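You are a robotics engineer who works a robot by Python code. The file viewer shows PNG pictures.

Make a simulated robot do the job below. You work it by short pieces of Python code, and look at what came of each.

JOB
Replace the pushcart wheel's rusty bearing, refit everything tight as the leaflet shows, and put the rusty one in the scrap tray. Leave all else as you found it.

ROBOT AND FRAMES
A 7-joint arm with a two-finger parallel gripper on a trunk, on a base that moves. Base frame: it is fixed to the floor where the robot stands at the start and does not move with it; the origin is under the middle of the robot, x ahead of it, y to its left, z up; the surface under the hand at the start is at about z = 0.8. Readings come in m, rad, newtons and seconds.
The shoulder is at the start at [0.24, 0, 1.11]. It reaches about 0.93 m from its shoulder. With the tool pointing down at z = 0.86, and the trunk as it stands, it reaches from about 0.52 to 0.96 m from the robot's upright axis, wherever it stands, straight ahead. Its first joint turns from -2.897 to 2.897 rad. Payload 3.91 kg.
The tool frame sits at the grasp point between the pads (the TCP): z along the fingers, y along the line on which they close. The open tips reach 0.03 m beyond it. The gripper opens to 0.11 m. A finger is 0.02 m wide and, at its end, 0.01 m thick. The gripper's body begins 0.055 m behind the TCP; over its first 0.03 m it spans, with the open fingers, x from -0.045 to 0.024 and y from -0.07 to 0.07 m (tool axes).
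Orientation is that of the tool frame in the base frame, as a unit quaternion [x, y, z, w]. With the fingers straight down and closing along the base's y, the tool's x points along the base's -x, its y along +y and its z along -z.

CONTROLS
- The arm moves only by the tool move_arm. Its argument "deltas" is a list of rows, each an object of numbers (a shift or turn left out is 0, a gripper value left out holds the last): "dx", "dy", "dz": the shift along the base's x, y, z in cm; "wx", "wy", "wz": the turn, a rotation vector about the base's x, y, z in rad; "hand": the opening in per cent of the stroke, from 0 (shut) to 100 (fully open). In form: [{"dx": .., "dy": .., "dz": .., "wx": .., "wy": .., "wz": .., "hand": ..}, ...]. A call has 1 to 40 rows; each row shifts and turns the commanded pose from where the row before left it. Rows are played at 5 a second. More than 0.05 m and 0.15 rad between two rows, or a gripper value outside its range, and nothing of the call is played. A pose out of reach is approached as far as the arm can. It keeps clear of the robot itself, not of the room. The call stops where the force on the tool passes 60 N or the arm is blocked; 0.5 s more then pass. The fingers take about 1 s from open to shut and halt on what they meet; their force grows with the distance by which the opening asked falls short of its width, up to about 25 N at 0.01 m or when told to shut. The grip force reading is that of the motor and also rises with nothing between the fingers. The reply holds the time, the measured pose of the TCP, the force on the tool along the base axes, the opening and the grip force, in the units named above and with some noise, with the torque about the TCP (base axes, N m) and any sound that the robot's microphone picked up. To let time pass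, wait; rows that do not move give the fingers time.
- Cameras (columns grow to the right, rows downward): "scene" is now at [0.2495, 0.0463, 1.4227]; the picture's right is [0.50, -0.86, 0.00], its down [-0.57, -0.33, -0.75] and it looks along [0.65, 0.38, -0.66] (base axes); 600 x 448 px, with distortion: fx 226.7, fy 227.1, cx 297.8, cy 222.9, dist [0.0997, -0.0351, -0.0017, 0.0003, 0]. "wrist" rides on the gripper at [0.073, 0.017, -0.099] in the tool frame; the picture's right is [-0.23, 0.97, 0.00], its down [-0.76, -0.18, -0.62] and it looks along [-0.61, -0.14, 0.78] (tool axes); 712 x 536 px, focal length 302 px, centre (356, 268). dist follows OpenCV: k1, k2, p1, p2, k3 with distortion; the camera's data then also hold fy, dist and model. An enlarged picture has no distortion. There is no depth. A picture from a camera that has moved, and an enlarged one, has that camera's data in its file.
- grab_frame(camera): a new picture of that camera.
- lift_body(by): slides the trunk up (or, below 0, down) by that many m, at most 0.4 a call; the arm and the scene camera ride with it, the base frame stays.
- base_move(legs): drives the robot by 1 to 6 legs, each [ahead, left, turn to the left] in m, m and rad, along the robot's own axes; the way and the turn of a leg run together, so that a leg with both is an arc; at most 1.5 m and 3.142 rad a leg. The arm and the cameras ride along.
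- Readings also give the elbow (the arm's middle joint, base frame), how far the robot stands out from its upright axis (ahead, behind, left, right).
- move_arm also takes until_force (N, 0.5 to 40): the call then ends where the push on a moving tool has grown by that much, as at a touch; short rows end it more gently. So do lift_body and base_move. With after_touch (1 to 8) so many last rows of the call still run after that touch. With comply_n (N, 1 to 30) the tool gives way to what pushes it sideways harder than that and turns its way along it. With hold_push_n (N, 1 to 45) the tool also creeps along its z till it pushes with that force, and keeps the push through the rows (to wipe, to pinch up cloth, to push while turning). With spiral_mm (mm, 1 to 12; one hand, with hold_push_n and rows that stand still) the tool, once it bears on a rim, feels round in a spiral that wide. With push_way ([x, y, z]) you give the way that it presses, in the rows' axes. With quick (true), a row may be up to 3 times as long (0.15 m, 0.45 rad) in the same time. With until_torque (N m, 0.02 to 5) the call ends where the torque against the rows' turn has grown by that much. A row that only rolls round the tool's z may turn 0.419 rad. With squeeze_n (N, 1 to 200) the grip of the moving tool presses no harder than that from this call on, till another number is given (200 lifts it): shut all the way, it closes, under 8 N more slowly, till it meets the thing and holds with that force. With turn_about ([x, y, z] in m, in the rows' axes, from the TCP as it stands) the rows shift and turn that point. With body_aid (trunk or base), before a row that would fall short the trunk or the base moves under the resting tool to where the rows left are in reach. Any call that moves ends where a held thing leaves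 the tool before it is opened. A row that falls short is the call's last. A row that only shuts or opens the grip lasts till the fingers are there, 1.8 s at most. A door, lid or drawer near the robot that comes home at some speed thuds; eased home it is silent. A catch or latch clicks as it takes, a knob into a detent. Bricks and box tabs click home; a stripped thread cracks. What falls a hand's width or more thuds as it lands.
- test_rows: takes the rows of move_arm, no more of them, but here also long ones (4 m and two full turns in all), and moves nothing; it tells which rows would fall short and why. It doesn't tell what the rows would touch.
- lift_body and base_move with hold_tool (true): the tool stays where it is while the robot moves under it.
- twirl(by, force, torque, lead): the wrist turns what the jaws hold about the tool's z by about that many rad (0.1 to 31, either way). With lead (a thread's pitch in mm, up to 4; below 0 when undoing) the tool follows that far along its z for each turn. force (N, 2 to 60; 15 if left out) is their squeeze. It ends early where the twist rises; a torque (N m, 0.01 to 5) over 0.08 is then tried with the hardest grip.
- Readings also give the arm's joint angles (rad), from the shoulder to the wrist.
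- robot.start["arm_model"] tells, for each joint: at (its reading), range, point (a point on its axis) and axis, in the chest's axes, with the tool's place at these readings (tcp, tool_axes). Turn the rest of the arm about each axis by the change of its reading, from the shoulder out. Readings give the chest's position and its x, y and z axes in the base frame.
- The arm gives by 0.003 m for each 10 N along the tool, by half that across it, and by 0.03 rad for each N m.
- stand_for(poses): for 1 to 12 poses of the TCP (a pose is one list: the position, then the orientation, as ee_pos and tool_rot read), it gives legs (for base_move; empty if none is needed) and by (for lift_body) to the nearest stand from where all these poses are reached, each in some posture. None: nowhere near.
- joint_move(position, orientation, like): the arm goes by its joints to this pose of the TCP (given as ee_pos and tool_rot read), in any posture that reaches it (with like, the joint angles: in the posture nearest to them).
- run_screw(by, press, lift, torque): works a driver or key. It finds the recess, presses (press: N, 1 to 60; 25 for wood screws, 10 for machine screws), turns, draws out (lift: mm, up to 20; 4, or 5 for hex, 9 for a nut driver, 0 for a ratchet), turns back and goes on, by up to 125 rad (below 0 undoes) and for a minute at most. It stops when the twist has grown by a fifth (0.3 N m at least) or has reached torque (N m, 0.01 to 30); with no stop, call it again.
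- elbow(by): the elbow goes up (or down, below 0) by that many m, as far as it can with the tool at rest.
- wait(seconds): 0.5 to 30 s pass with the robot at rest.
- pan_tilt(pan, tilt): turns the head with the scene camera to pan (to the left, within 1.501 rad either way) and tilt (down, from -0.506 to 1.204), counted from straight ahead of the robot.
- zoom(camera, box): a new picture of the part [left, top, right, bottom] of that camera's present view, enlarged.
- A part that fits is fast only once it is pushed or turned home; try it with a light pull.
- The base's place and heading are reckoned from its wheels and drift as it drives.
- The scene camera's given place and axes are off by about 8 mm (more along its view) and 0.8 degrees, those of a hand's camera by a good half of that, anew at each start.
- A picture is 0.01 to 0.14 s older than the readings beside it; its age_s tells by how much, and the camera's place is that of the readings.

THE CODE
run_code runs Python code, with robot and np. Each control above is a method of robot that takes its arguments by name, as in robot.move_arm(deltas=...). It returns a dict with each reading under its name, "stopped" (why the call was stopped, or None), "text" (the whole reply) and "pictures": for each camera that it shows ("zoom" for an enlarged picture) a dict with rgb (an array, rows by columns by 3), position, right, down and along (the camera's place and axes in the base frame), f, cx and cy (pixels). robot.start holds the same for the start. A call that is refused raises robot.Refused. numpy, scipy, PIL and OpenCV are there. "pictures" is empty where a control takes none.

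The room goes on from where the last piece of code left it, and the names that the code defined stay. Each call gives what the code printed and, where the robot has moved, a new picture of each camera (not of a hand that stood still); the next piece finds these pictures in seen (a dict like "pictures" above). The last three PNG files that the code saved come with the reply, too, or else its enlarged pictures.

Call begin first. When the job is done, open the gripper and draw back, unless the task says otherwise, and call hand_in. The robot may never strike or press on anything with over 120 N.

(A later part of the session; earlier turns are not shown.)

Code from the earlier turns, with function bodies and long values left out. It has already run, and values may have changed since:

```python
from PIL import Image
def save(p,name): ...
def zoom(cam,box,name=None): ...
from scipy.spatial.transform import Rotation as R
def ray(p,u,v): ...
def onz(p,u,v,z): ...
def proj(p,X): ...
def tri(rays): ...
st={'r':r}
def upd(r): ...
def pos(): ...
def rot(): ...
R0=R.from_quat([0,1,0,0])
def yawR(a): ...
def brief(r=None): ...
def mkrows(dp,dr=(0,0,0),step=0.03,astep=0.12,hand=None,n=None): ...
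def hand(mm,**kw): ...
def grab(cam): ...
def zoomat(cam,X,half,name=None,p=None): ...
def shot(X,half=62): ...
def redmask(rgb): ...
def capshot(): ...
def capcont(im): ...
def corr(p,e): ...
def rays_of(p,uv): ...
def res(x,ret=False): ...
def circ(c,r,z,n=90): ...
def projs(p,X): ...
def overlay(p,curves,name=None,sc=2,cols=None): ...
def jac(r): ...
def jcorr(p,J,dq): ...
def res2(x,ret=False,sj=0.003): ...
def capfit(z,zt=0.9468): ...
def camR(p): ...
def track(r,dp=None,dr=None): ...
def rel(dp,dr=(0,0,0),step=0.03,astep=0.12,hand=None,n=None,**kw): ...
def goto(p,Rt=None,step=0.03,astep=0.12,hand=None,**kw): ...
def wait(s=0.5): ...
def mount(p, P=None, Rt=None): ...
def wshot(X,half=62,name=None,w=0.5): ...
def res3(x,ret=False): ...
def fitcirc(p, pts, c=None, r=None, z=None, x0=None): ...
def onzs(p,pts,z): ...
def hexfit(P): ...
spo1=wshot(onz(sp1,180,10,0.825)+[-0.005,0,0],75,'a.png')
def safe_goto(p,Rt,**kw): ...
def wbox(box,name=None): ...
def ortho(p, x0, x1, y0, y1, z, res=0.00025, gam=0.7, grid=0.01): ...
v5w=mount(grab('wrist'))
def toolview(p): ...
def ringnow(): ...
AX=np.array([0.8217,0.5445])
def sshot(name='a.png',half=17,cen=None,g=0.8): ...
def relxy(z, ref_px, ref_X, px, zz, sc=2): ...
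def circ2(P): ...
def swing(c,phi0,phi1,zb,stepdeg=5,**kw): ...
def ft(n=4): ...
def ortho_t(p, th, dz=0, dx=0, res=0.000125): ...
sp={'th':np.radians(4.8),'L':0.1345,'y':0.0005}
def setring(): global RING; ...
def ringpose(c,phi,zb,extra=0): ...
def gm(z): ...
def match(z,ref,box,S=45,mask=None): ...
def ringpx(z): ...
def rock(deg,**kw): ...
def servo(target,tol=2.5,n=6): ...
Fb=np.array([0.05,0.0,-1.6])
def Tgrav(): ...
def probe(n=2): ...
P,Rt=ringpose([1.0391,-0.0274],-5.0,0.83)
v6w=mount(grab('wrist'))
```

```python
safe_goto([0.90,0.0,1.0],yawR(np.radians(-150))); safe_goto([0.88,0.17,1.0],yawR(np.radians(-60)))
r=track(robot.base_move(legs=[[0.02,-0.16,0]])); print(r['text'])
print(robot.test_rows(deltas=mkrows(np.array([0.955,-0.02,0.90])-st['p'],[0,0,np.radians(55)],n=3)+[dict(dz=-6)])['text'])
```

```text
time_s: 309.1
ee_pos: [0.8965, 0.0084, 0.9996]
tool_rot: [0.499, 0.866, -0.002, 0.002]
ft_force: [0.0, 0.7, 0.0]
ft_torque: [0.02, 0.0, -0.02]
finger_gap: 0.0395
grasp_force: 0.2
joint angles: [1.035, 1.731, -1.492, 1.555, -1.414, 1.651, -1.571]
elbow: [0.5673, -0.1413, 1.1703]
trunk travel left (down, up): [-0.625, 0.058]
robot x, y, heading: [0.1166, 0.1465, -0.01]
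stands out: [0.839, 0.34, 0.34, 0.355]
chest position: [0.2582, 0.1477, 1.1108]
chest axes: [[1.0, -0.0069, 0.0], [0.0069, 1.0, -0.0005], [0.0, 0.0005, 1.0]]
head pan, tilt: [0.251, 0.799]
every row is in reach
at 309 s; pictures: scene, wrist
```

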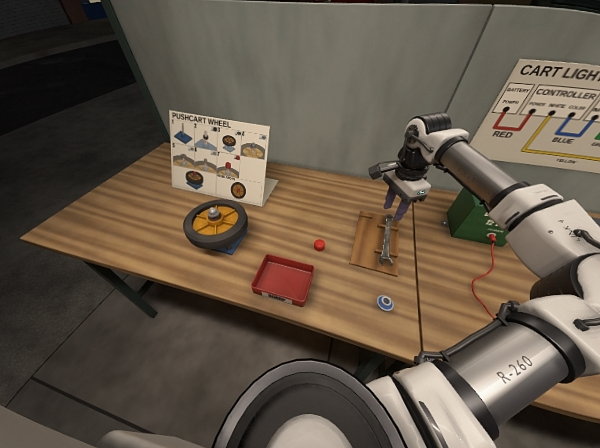

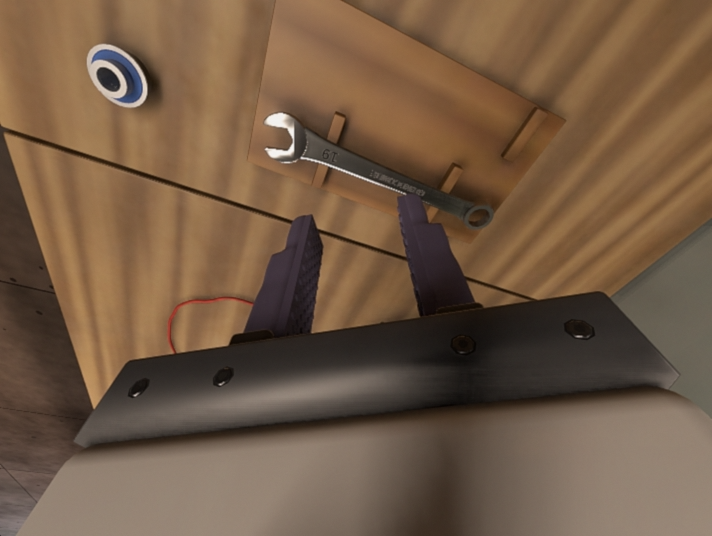

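```python
safe_goto([*AX,1.02],R0); goto([*AX,0.985],R0)
n2=wshot([*AX,0.93],60,'a.png'); brief()
safe_goto([*AX,0.985],yawR(-1.57)); n3=wshot([*AX,0.93],60,'b.png'); brief()
goto([*AX,1.02],yawR(-1.2))
safe_goto([0.90,-0.015,1.0],yawR(np.radians(-5))); safe_goto([0.88,-0.015,0.90],yawR(np.radians(-5))); wait(); v7w=mount(grab('wrist'))
safe_goto([0.955,-0.02,0.88],yawR(np.radians(-5))); wait(); v8w=mount(grab('wrist'))
Image.fromarray(np.vstack([ortho(p,0.79,1.07,-0.06,0.03,0.826,0.0002) for p in (v7w,v8w)])).save('c.png')
print(st['r']['joint angles'])
```

```text
pos [0.8222 0.5436 0.9842] rv [0.    0.002 0.   ] F [-0.8, 0.0, 0.1] T [0.0, 0.04, 0.0] gap 0.0395 grip 0.0 stop None
pos [0.8216 0.5435 0.9853] rv [ 0.      0.     -1.5765] F [-0.6, -0.2, 0.1] T [-0.02, 0.02, 0.0] gap 0.0395 grip 0.1 stop None
[0.909, 1.543, -1.581, 1.283, -1.595, 1.555, -2.684]
at 327 s; pictures: scene, wrist, a.png, b.png, c.png
```

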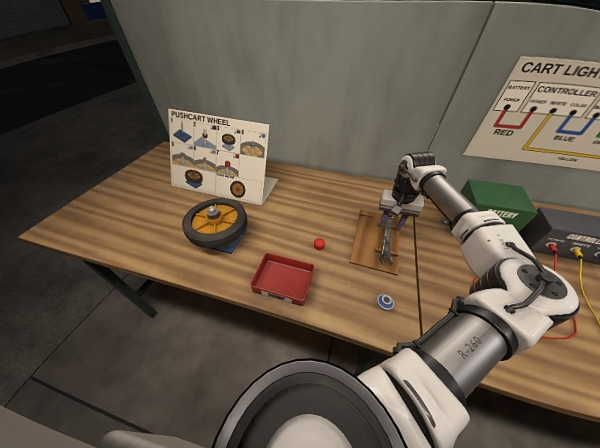

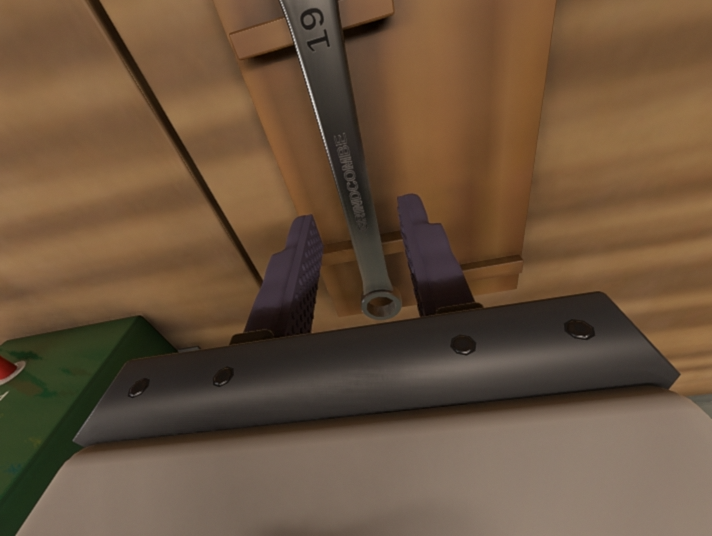

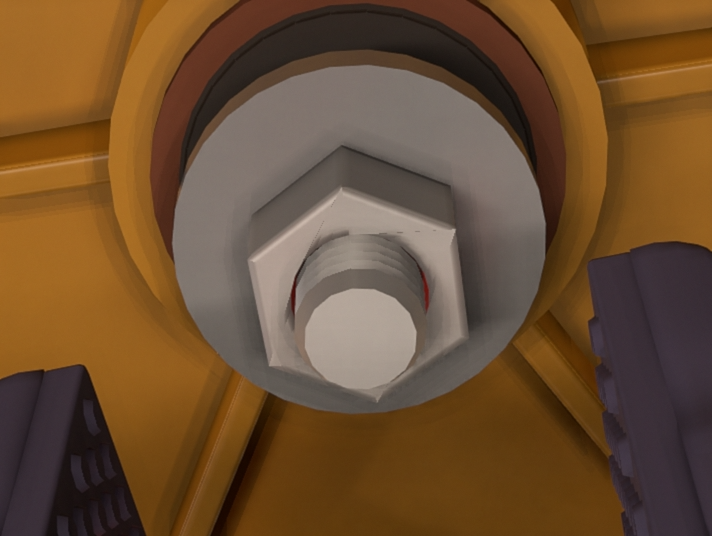

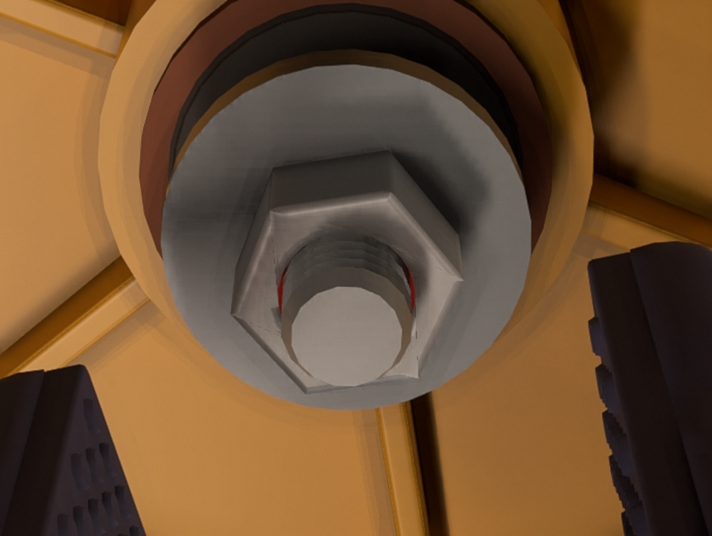

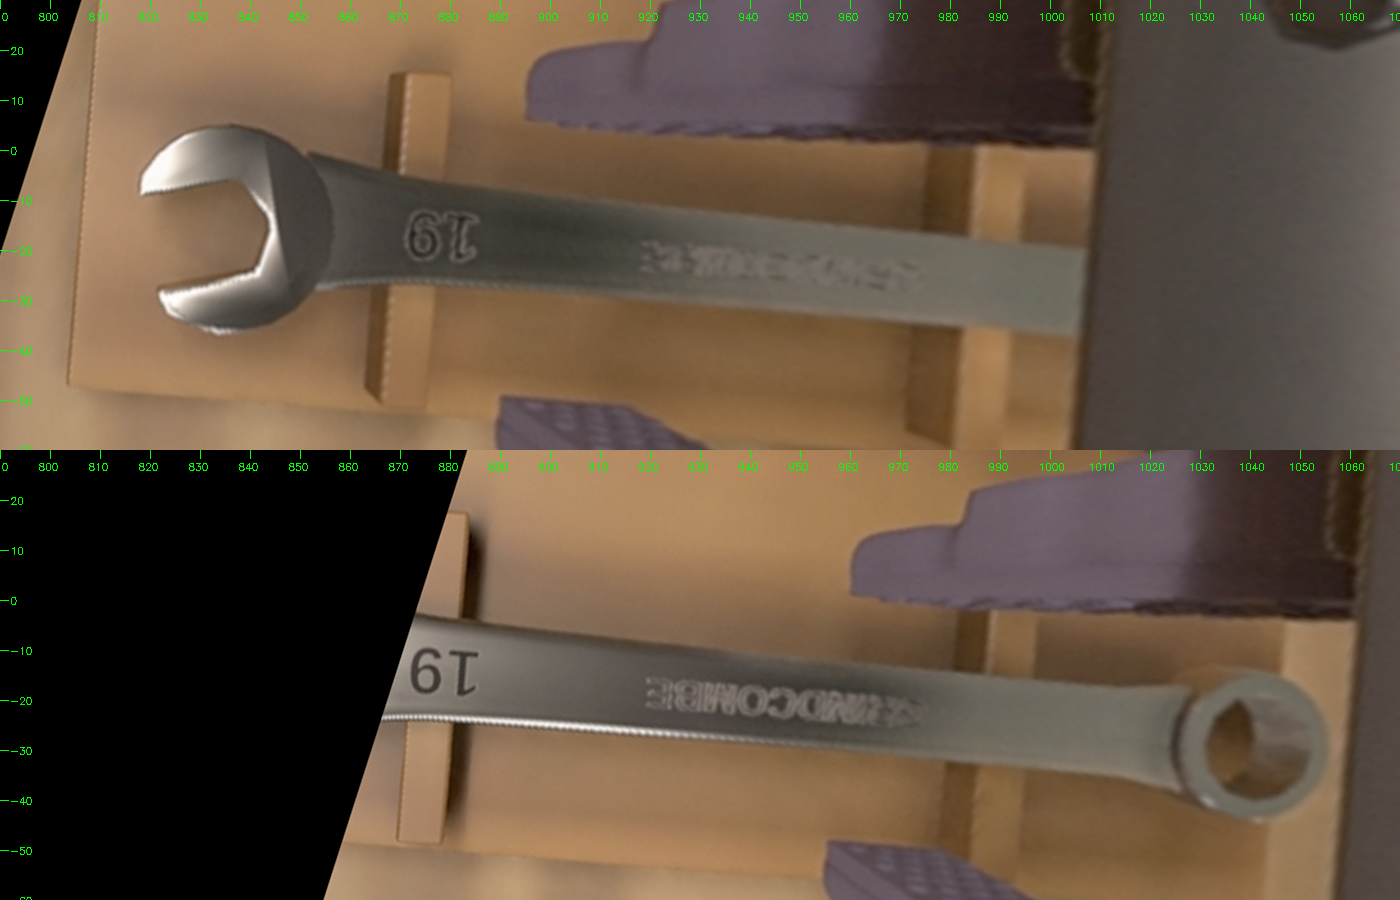

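```python
print(hexfit(onzs(n2,[(342,187),(456,229),(468,337),(378,402),(270,365),(250,261)],.936)),hexfit(onzs(n3,[(270,210),(391,192),(464,280),(420,378),(306,392),(231,315)],.936)))
safe_goto([0.953,-0.0208,0.87],yawR(np.radians(-5.0))); r=rel([0,0,-0.0285],step=0.003,until_force=5); brief()
wait(); h0=toolview(grab('wrist'))
hand(0); wait(0.8); brief(); spP=st['p'].copy(); spR=st['R']
h1=toolview(grab('wrist'))
rel([0,0,0.03],step=0.005); F,T=ft(3); print(F,T)
h2=toolview(grab('wrist'))
Image.fromarray(np.vstack([ortho(p,-0.07,0.10,-0.02,0.02,-0.0155,0.000125) for p in (h0,h1,h2)])).save('a.png')
```

```text
(array([0.8216, 0.5447]), np.float64(0.010778421772708153), np.float64(-3.7398006796782117)) (array([0.8209, 0.545 ]), np.float64(0.010767772784489581), np.float64(-3.562782259225252))
pos [ 0.9542 -0.0207  0.8418] rv [ 0.002  0.002 -0.09 ] F [-0.3, -0.1, -0.4] T [0.01, -0.02, 0.01] gap 0.0395 grip 0.1 stop None
pos [ 0.9541 -0.0206  0.8421] rv [ 0.002  0.002 -0.09 ] F [-0.1, 0.6, 1.2] T [-0.03, -0.1, 0.04] gap 0.0184 grip 24.6 stop None
[ 0.06   -0.04   -1.6967] [ 0.0033 -0.05    0.0133]
at 336 s; pictures: scene, wrist, a.png
```

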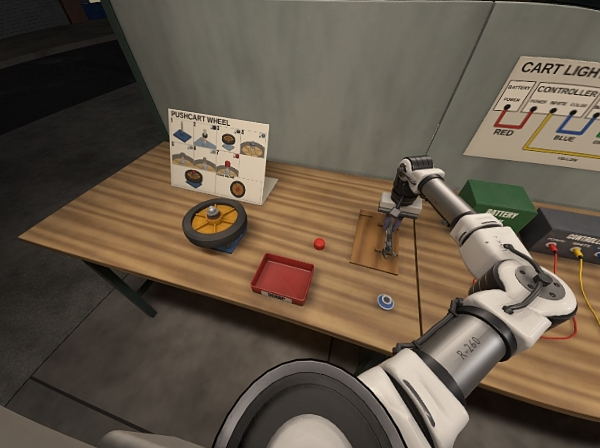

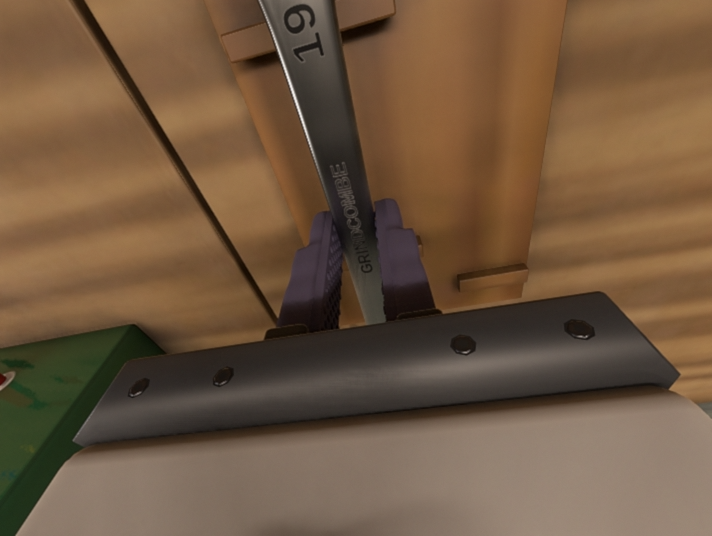

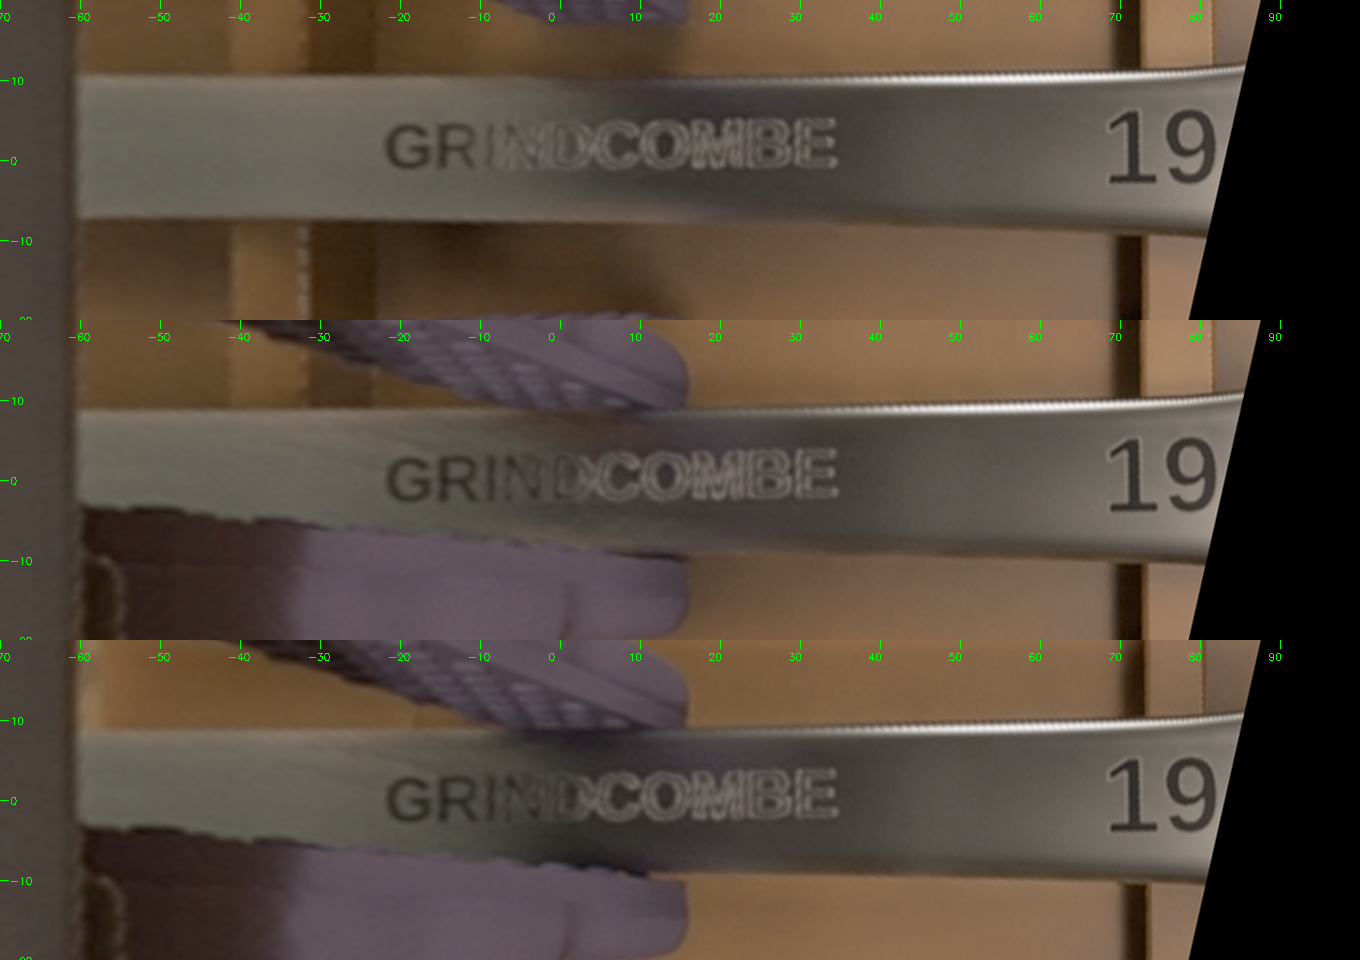

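```python
AX=np.array([0.8213,0.5448])
JAW=np.array([0.119,-0.0039,0.0185]); jth=0.0
def jawpose(psi,back,zm,side=0,c=None):
    c=AX if c is None else c
    Rt=yawR(np.radians(psi-15.7)-np.pi)*R.from_rotvec([0,-jth,0]);a=np.radians(psi)
    X=np.array([c[0]-back*np.cos(a)-side*np.sin(a),c[1]-back*np.sin(a)+side*np.cos(a),zm])
    return X-Rt.apply(JAW),Rt
def jawnow(): return st['p']+st['R'].apply(JAW)
goto([0.95,-0.02,1.02],st['R'])
P,Rt=jawpose(116.4,0.029,0.99)
safe_goto([0.88,0.25,1.02],yawR(np.radians(-60))); safe_goto(P,Rt)
goto(*jawpose(116.4,0.029,0.937),step=0.01); wait(); brief()
robot.pan_tilt(pan=0.6,tilt=0.75)
sc=grab('scene'); SC=proj(sc,[*AX,0.935])+[-2,1]; print(SC)
s_a=sshot('a.png',20)
```

```text
pos [0.8607 0.4022 0.9567] rv [ 0.      0.0022 -1.3867] F [-0.2, -0.8, -2.7] T [-0.02, 0.0, 0.03] gap 0.0184 grip 25.5 stop None
[285.9744 210.9002]
at 344 s; pictures: scene, wrist, a.png
```

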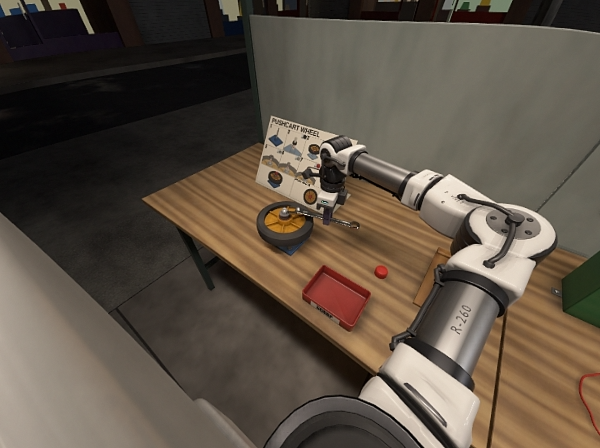

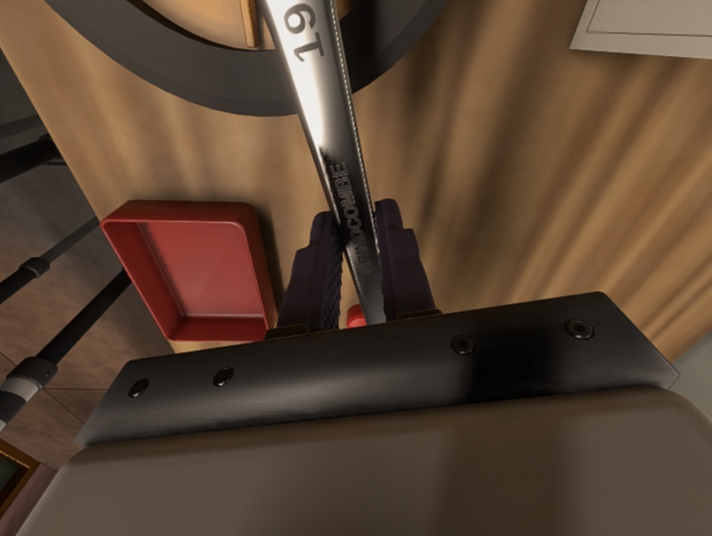

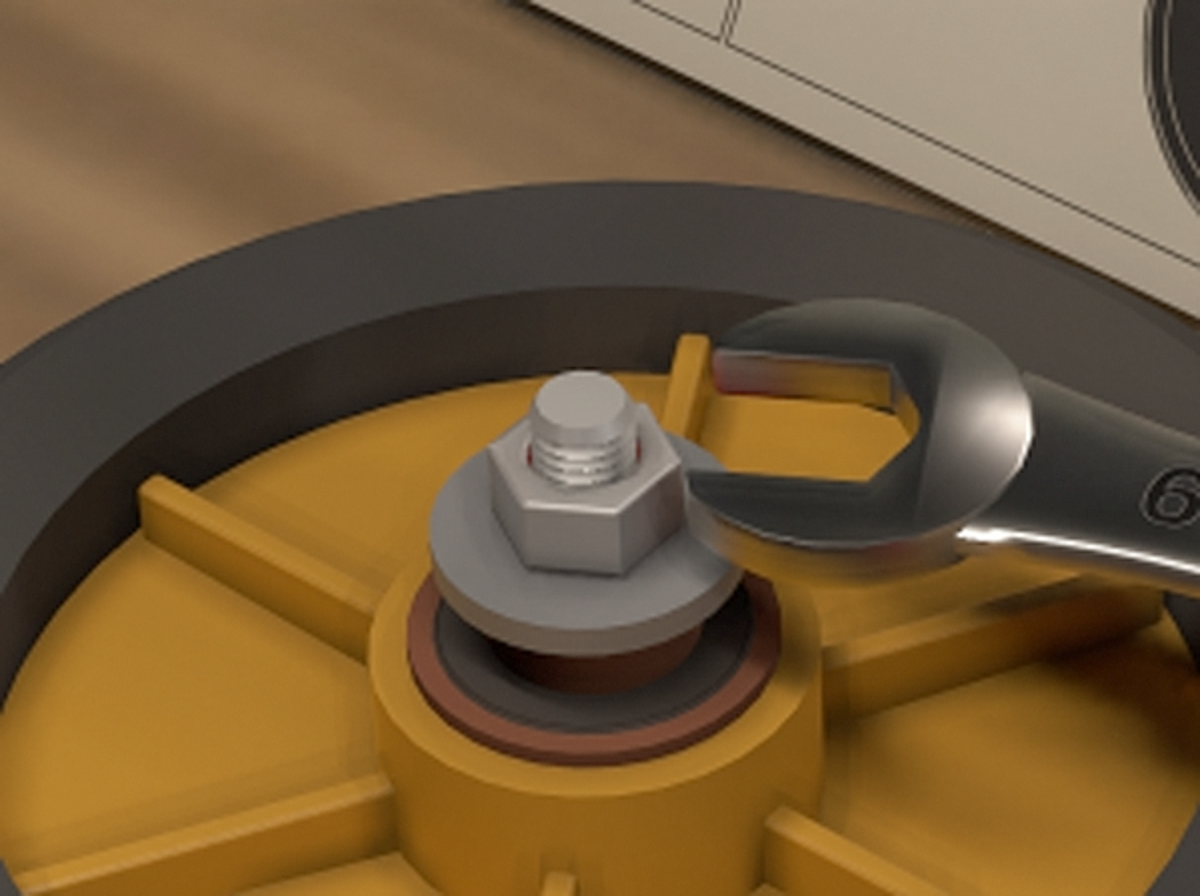

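```python
Fb,Tb=ft(5);print(Fb,Tb)
def jprobe(n=2,show=True):
    F,T=ft(n);F=F-np.array([0,0,-1.65])
    d=jawnow()-st['p'];d[2]=0;L=np.linalg.norm(d);d/=L;t=np.array([-d[1],d[0],0])
    T=T-np.cross(d*0.023,[0,0,-1.65])
    up=-(T@t)/L
    tq=T[2]+np.cross(st['p']-np.array([*AX,0]),F)[2]
    if show: print(np.round(jawnow()*1000,1),'Falong %.1f Fside %.1f Fz %.1f | jaw up %.2f Tz %.2f | nut torque %.2f gap %.1f'%(F@d,F@t,F[2],up,T[2],tq,st['r']['finger_gap']*1000))
    return dict(up=up,F=F,T=T,tq=tq,al=F@d,side=F@t)
goto(*jawpose(116.4,0.023,0.934),step=0.002); jprobe()
for i in range(9):
    rel([0,0,-0.001]);o=jprobe()
    if o['up']>0.45: break
s_a=sshot('a.png',20)
```

```text
[-0.084  0.114 -1.71 ] [-0.032 -0.018 -0.006]
[832.  524.4 933.9] Falong 0.1 Fside -0.0 Fz -0.1 | jaw up -0.29 Tz -0.02 | nut torque -0.01 gap 18.4
[832.  524.4 932.9] Falong -0.0 Fside 0.0 Fz -0.2 | jaw up 0.24 Tz 0.02 | nut torque 0.02 gap 18.4
[832.  524.4 931.9] Falong -0.2 Fside 0.1 Fz -0.1 | jaw up 0.05 Tz -0.02 | nut torque -0.04 gap 18.4
[832.  524.4 930.9] Falong -0.3 Fside 0.1 Fz -0.1 | jaw up 0.05 Tz -0.01 | nut torque -0.02 gap 18.4
[832.  524.4 929.9] Falong 0.1 Fside 0.1 Fz 0.1 | jaw up 0.07 Tz 0.03 | nut torque 0.01 gap 18.4
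[832.  524.4 928.9] Falong -0.3 Fside 0.1 Fz 0.2 | jaw up 0.15 Tz -0.01 | nut torque -0.03 gap 18.4
[832.  524.4 927.9] Falong 0.1 Fside 0.2 Fz -0.1 | jaw up -0.10 Tz -0.01 | nut torque -0.03 gap 18.4
[832.  524.4 926.9] Falong -0.1 Fside 0.3 Fz 1.0 | jaw up 1.26 Tz 0.02 | nut torque -0.01 gap 18.4
at 360 s; pictures: scene, wrist, a.png
```

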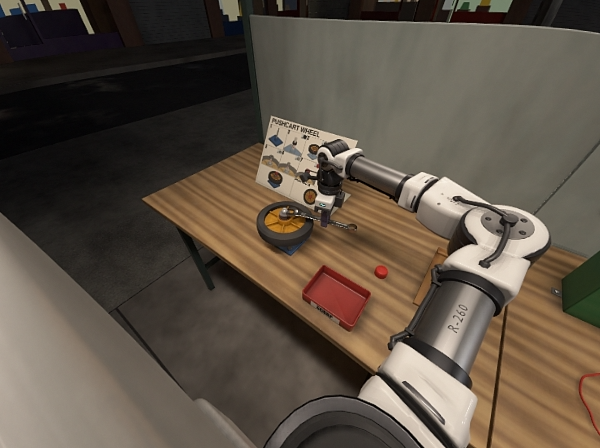

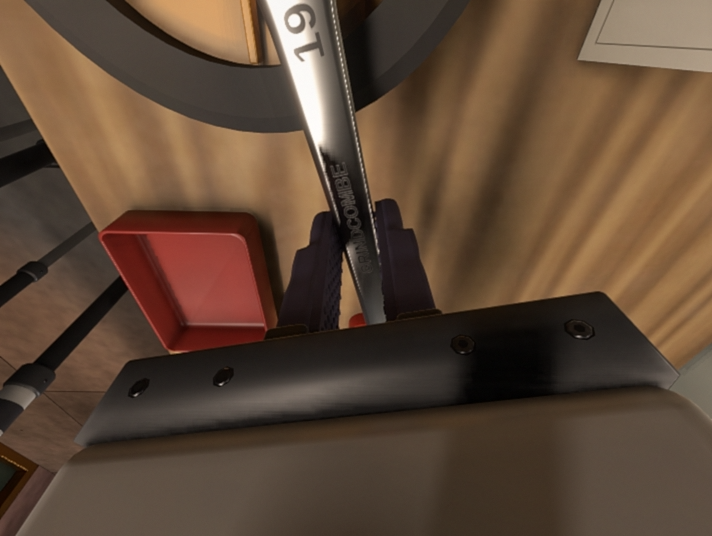

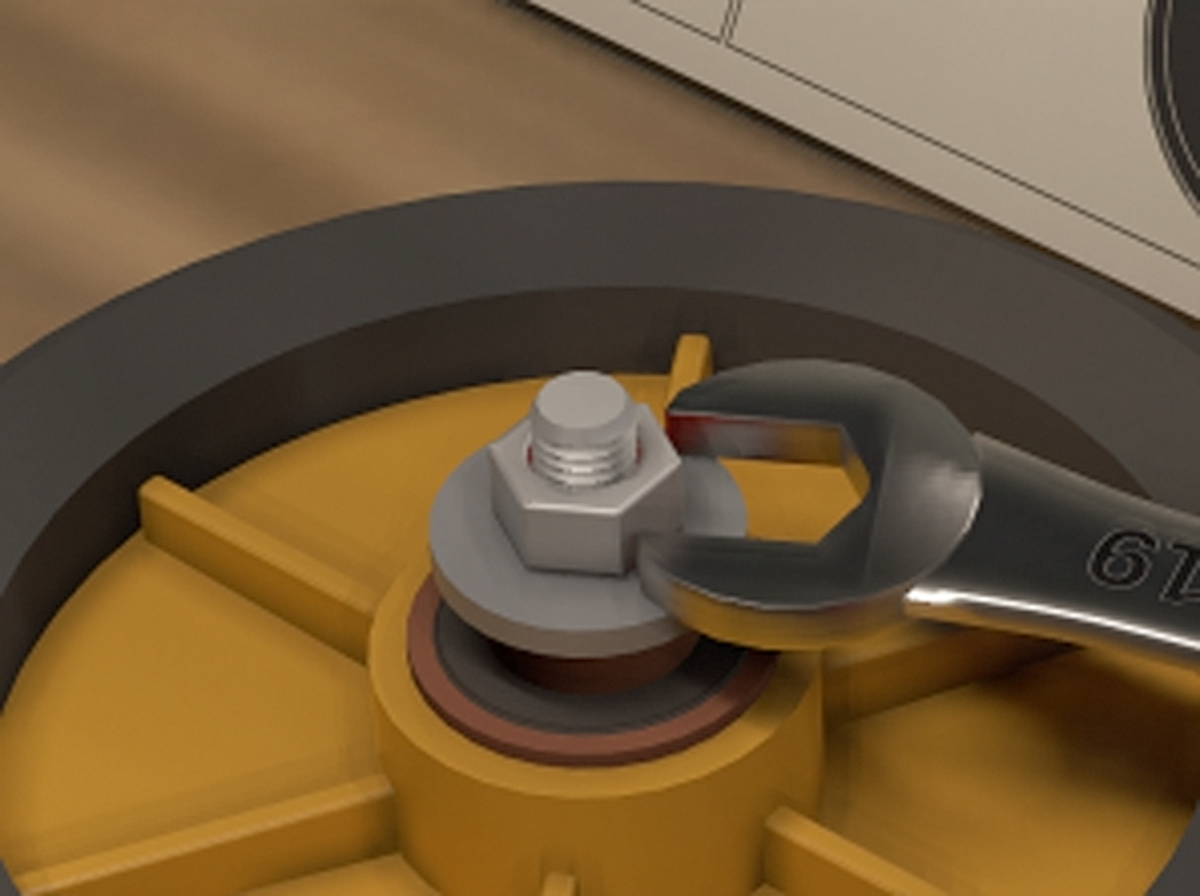

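```python
psi=116.4;u=np.array([np.cos(np.radians(psi)),np.sin(np.radians(psi)),0])
rel([0,0,0.002]);jprobe()
for i in range(12):
    rel(u*0.002,step=0.001);o=jprobe(1)
    if o['al']<-4: break
s_a=sshot('a.png',20)
```

```text
[832.  524.4 928.9] Falong 0.1 Fside 0.0 Fz 0.5 | jaw up 0.39 Tz 0.00 | nut torque -0.00 gap 18.4
[831.2 526.2 928.9] Falong -5.5 Fside 0.1 Fz 1.1 | jaw up 0.35 Tz 0.14 | nut torque 0.09 gap 18.4
at 362 s; pictures: scene, wrist, a.png
```

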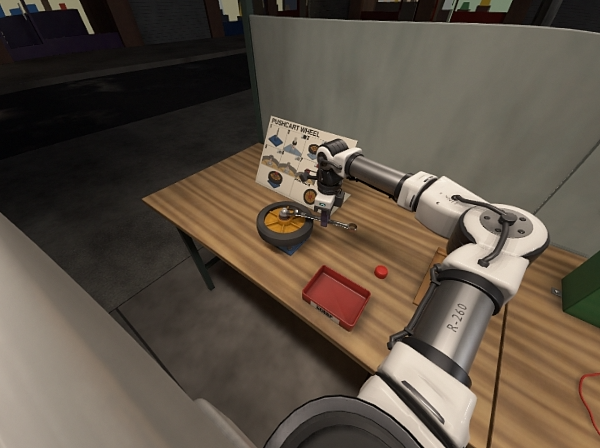

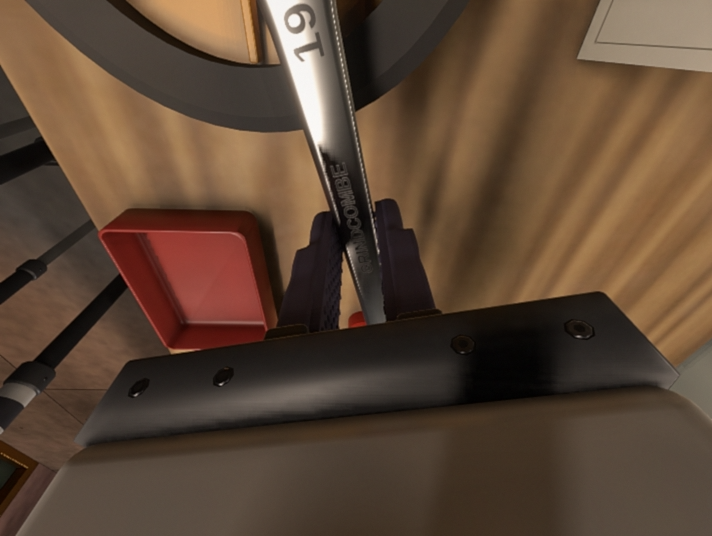

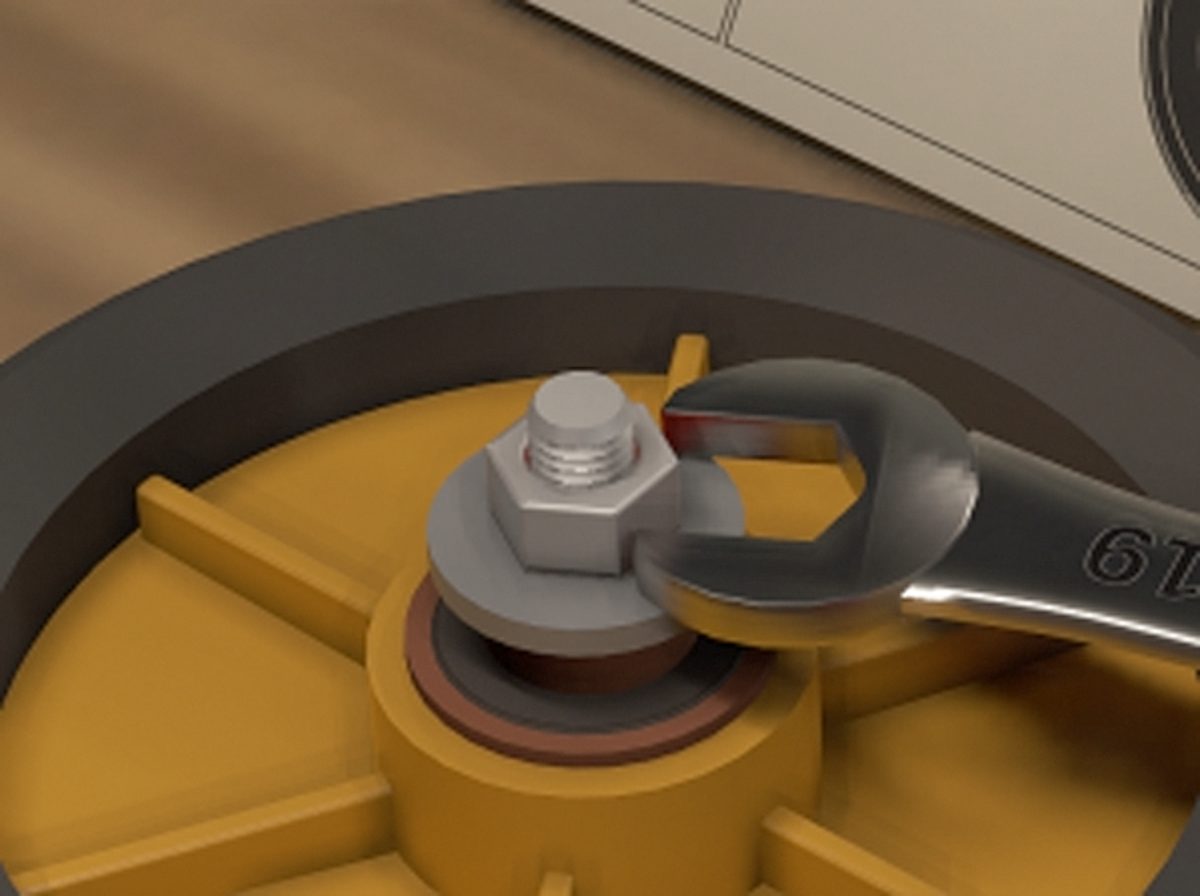

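```python
rel(-u*0.003);jprobe(1); rel([0,0,0.0025]);jprobe(); s_a=sshot('a.png',20)
for i in range(16):
    rel(u*0.0015,step=0.001);o=jprobe(1)
    if o['al']<-3: break
s_b=sshot('b.png',20)
```

```text
[832.5 523.5 928.9] Falong -1.3 Fside 1.0 Fz 0.7 | jaw up 0.68 Tz 0.10 | nut torque -0.05 gap 18.4
[832.5 523.5 931.4] Falong -0.0 Fside -0.1 Fz -0.3 | jaw up 0.10 Tz 0.03 | nut torque 0.04 gap 18.4
[831.8 524.9 931.4] Falong -2.6 Fside 0.4 Fz 0.3 | jaw up -0.07 Tz 0.04 | nut torque -0.04 gap 18.4
[831.2 526.2 931.4] Falong -5.5 Fside 0.6 Fz -0.1 | jaw up -1.11 Tz 0.10 | nut torque -0.01 gap 18.4
at 367 s; pictures: scene, wrist, a.png, b.png
```

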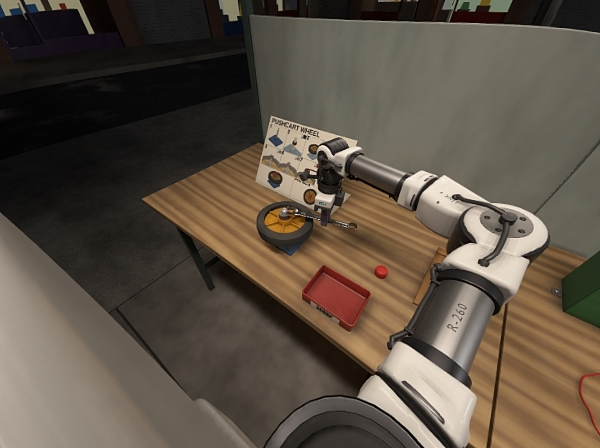

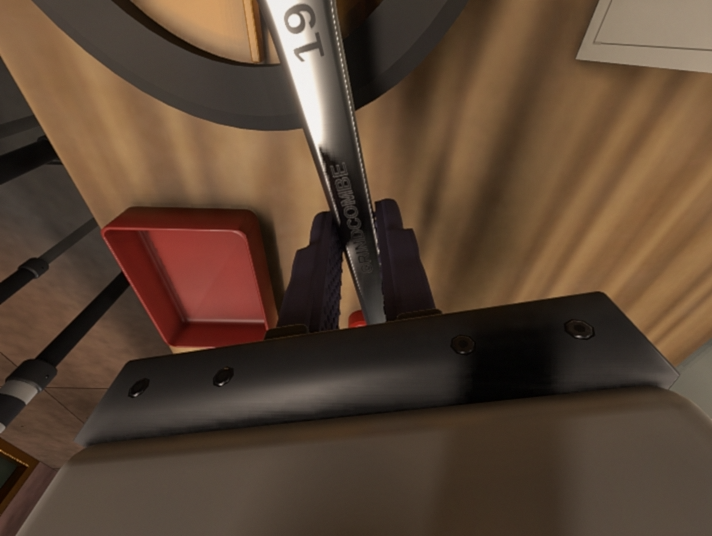

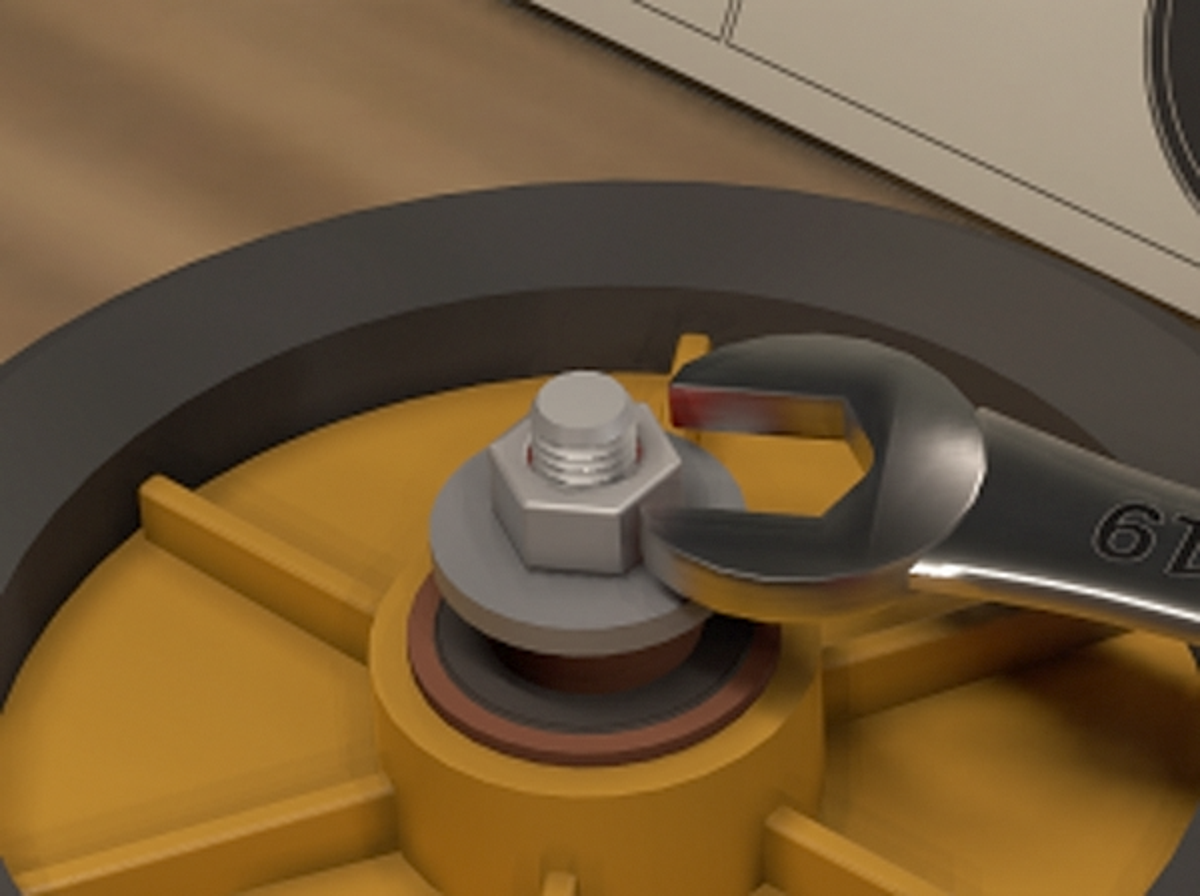

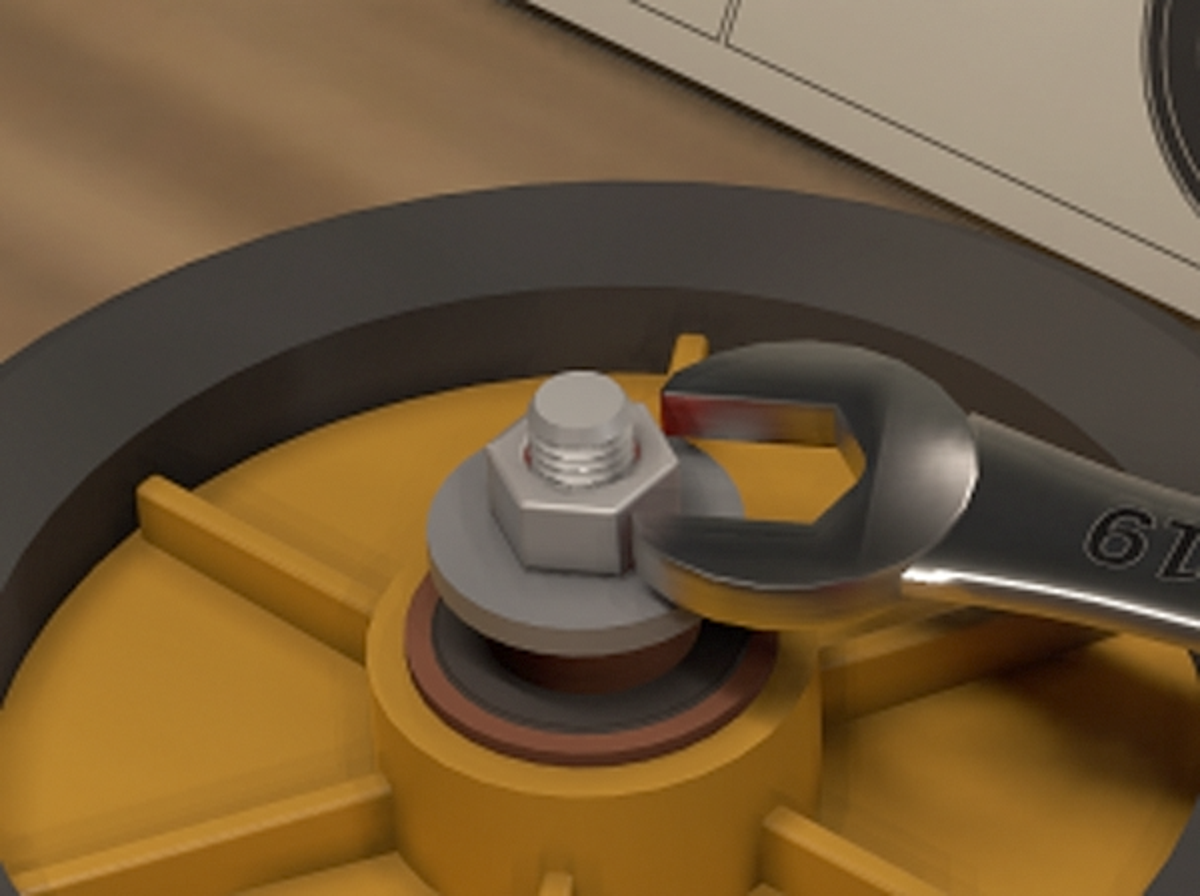

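```python
lft=np.array([-u[1],u[0],0])
def depth():
    d=np.array([*AX,0])-jawnow();return d@u*1000,-(d@lft)*1000
def tryside(s,zm=0.9305,start=0.027,lim=-2.0):
    goto(*jawpose(psi,start,zm,side=depth()[1]/1000)); goto(*jawpose(psi,start,zm,side=s))
    for i in range(32):
        rel(u*0.001);o=jprobe(1,False)
        if o['al']<lim or depth()[0]<-1: break
    print('side',s,'back %.1f'%depth()[0],end=' ');jprobe(2)
    return depth()[0]
for k,s in enumerate((0.0015,0.003,-0.0015)):
    d=tryside(s); sshot('abc'[k]+'.png',20)
    if d<15: break
```

```text
side 0.0015 back 2.0 [820.8 542.3 930.5] Falong -2.5 Fside 1.2 Fz 0.5 | jaw up 0.11 Tz 0.15 | nut torque 0.01 gap 18.4
at 393 s; pictures: scene, wrist, a.png
```

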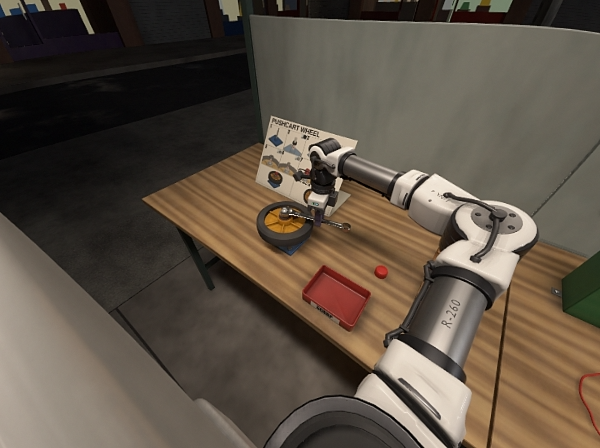

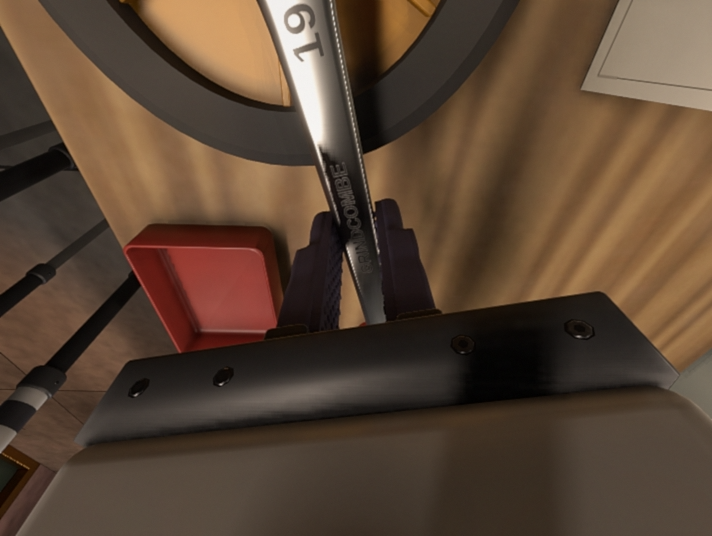

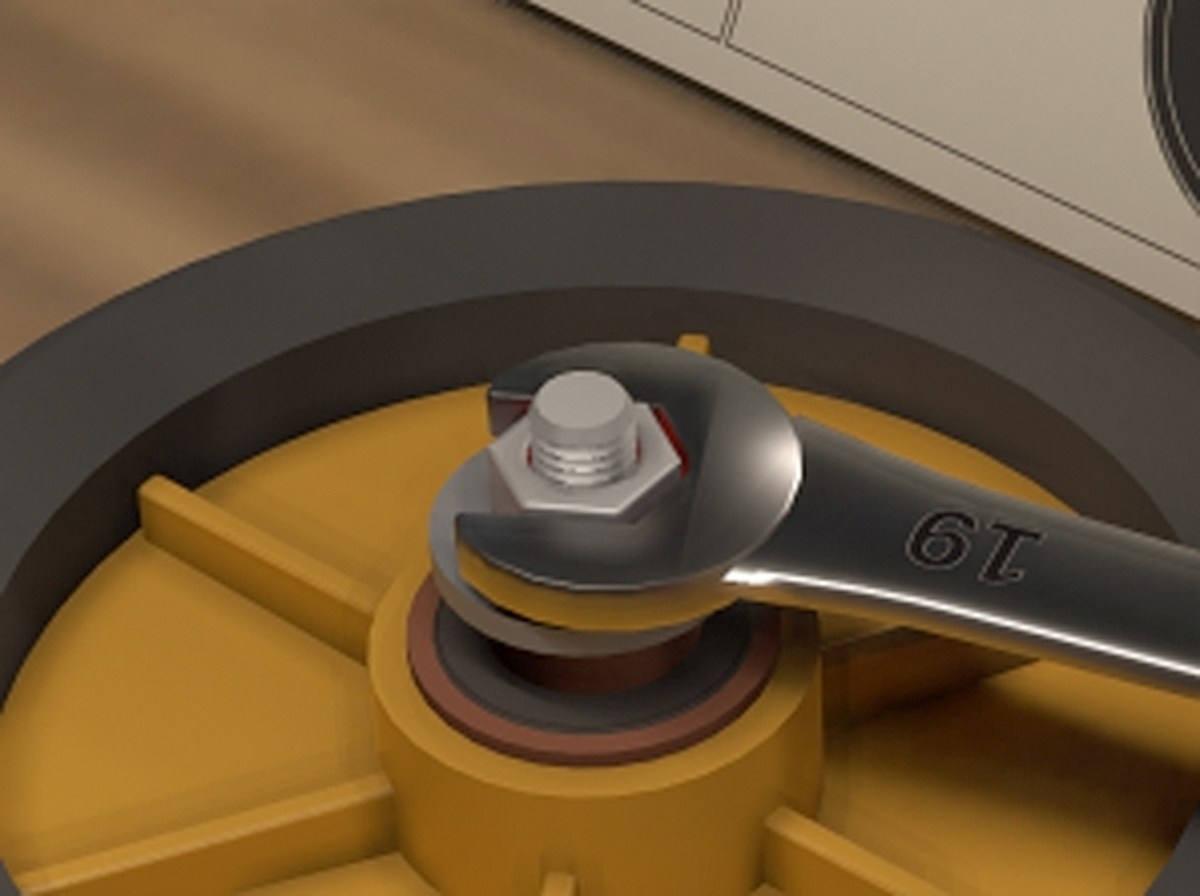

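```python
def nutangle():
    d=pos()[:2]-AX;return np.degrees(np.arctan2(-d[1],-d[0]))
log=[]
def turnstep(deg,o,push=3.0):
    a=np.radians(deg);c=np.array([*AX,st['p'][2]]);Rz=R.from_rotvec([0,0,a])
    dp=c+Rz.apply(st['p']-c)-st['p']
    d=c-st['p'];d/=np.linalg.norm(d)
    dp+=d*np.clip((o['F']@d+push)*0.00012,-0.0006,0.0006)
    dp[2]+=np.clip(o['F'][2]*0.00012,-0.0003,0.0003) if abs(o['F'][2])>2 else 0
    dy=a+np.clip(o['T'][2]*0.02,-0.01,0.01)
    rel(dp,[0,0,dy],n=max(1,int(abs(deg))))
    o=jprobe(1,False);log.append((nutangle(),o['tq']))
    print('ang %.1f  Frad %.1f Fside %.1f Fz %.1f up %.1f Tz %.2f torque %.2f gap %.1f'%(nutangle(),o['F']@d,o['side'],o['F'][2],o['up'],o['T'][2],o['tq'],st['r']['finger_gap']*1000))
    return o
o=jprobe(1)
for i in range(16):
    o=turnstep(0.8,o)
    if abs(o['side'])>36: break
s_a=sshot('a.png',20)
```

```text
[820.8 542.3 930.5] Falong -2.3 Fside 1.2 Fz 0.3 | jaw up 0.16 Tz 0.13 | nut torque -0.01 gap 18.4
ang 103.4  Frad -4.1 Fside 2.2 Fz 0.9 up 0.6 Tz 0.18 torque -0.08 gap 18.4
ang 104.1  Frad -4.8 Fside 3.2 Fz 0.4 up 0.0 Tz 0.03 torque -0.35 gap 18.4
ang 104.4  Frad -3.1 Fside 5.2 Fz -0.7 up 0.1 Tz -0.06 torque -0.69 gap 18.4
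ang 105.4  Frad -2.9 Fside 6.6 Fz -0.9 up -0.1 Tz -0.22 torque -1.02 gap 18.4
ang 105.5  Frad -3.4 Fside 8.5 Fz -1.8 up -0.6 Tz -0.25 torque -1.28 gap 18.4
ang 106.1  Frad -2.8 Fside 8.6 Fz -0.4 up 0.1 Tz -0.19 torque -1.24 gap 18.4
ang 107.0  Frad -4.2 Fside 10.2 Fz -0.0 up -0.4 Tz 0.10 torque -1.14 gap 18.4
ang 108.0  Frad -2.1 Fside 9.6 Fz -0.5 up -0.5 Tz 0.01 torque -1.16 gap 18.4
ang 108.6  Frad -3.5 Fside 9.7 Fz -0.7 up 0.0 Tz -0.03 torque -1.21 gap 18.4
ang 109.9  Frad -3.9 Fside 9.2 Fz 0.2 up -0.3 Tz -0.05 torque -1.16 gap 18.4
ang 110.4  Frad -4.2 Fside 9.1 Fz -0.2 up -0.4 Tz -0.05 torque -1.16 gap 18.4
ang 111.0  Frad -4.9 Fside 9.8 Fz -0.6 up -1.5 Tz -0.02 torque -1.21 gap 18.4
ang 112.1  Frad -4.3 Fside 9.8 Fz -0.1 up -0.1 Tz 0.06 torque -1.14 gap 18.4
ang 113.2  Frad -2.4 Fside 9.9 Fz -0.5 up 0.3 Tz 0.06 torque -1.15 gap 18.4
ang 114.0  Frad -1.8 Fside 8.9 Fz -0.2 up -0.6 Tz 0.05 torque -1.04 gap 18.4
ang 114.4  Frad -2.2 Fside 8.5 Fz 1.9 up 0.0 Tz 0.05 torque -0.99 gap 18.4
at 410 s; pictures: scene, wrist, a.png
```

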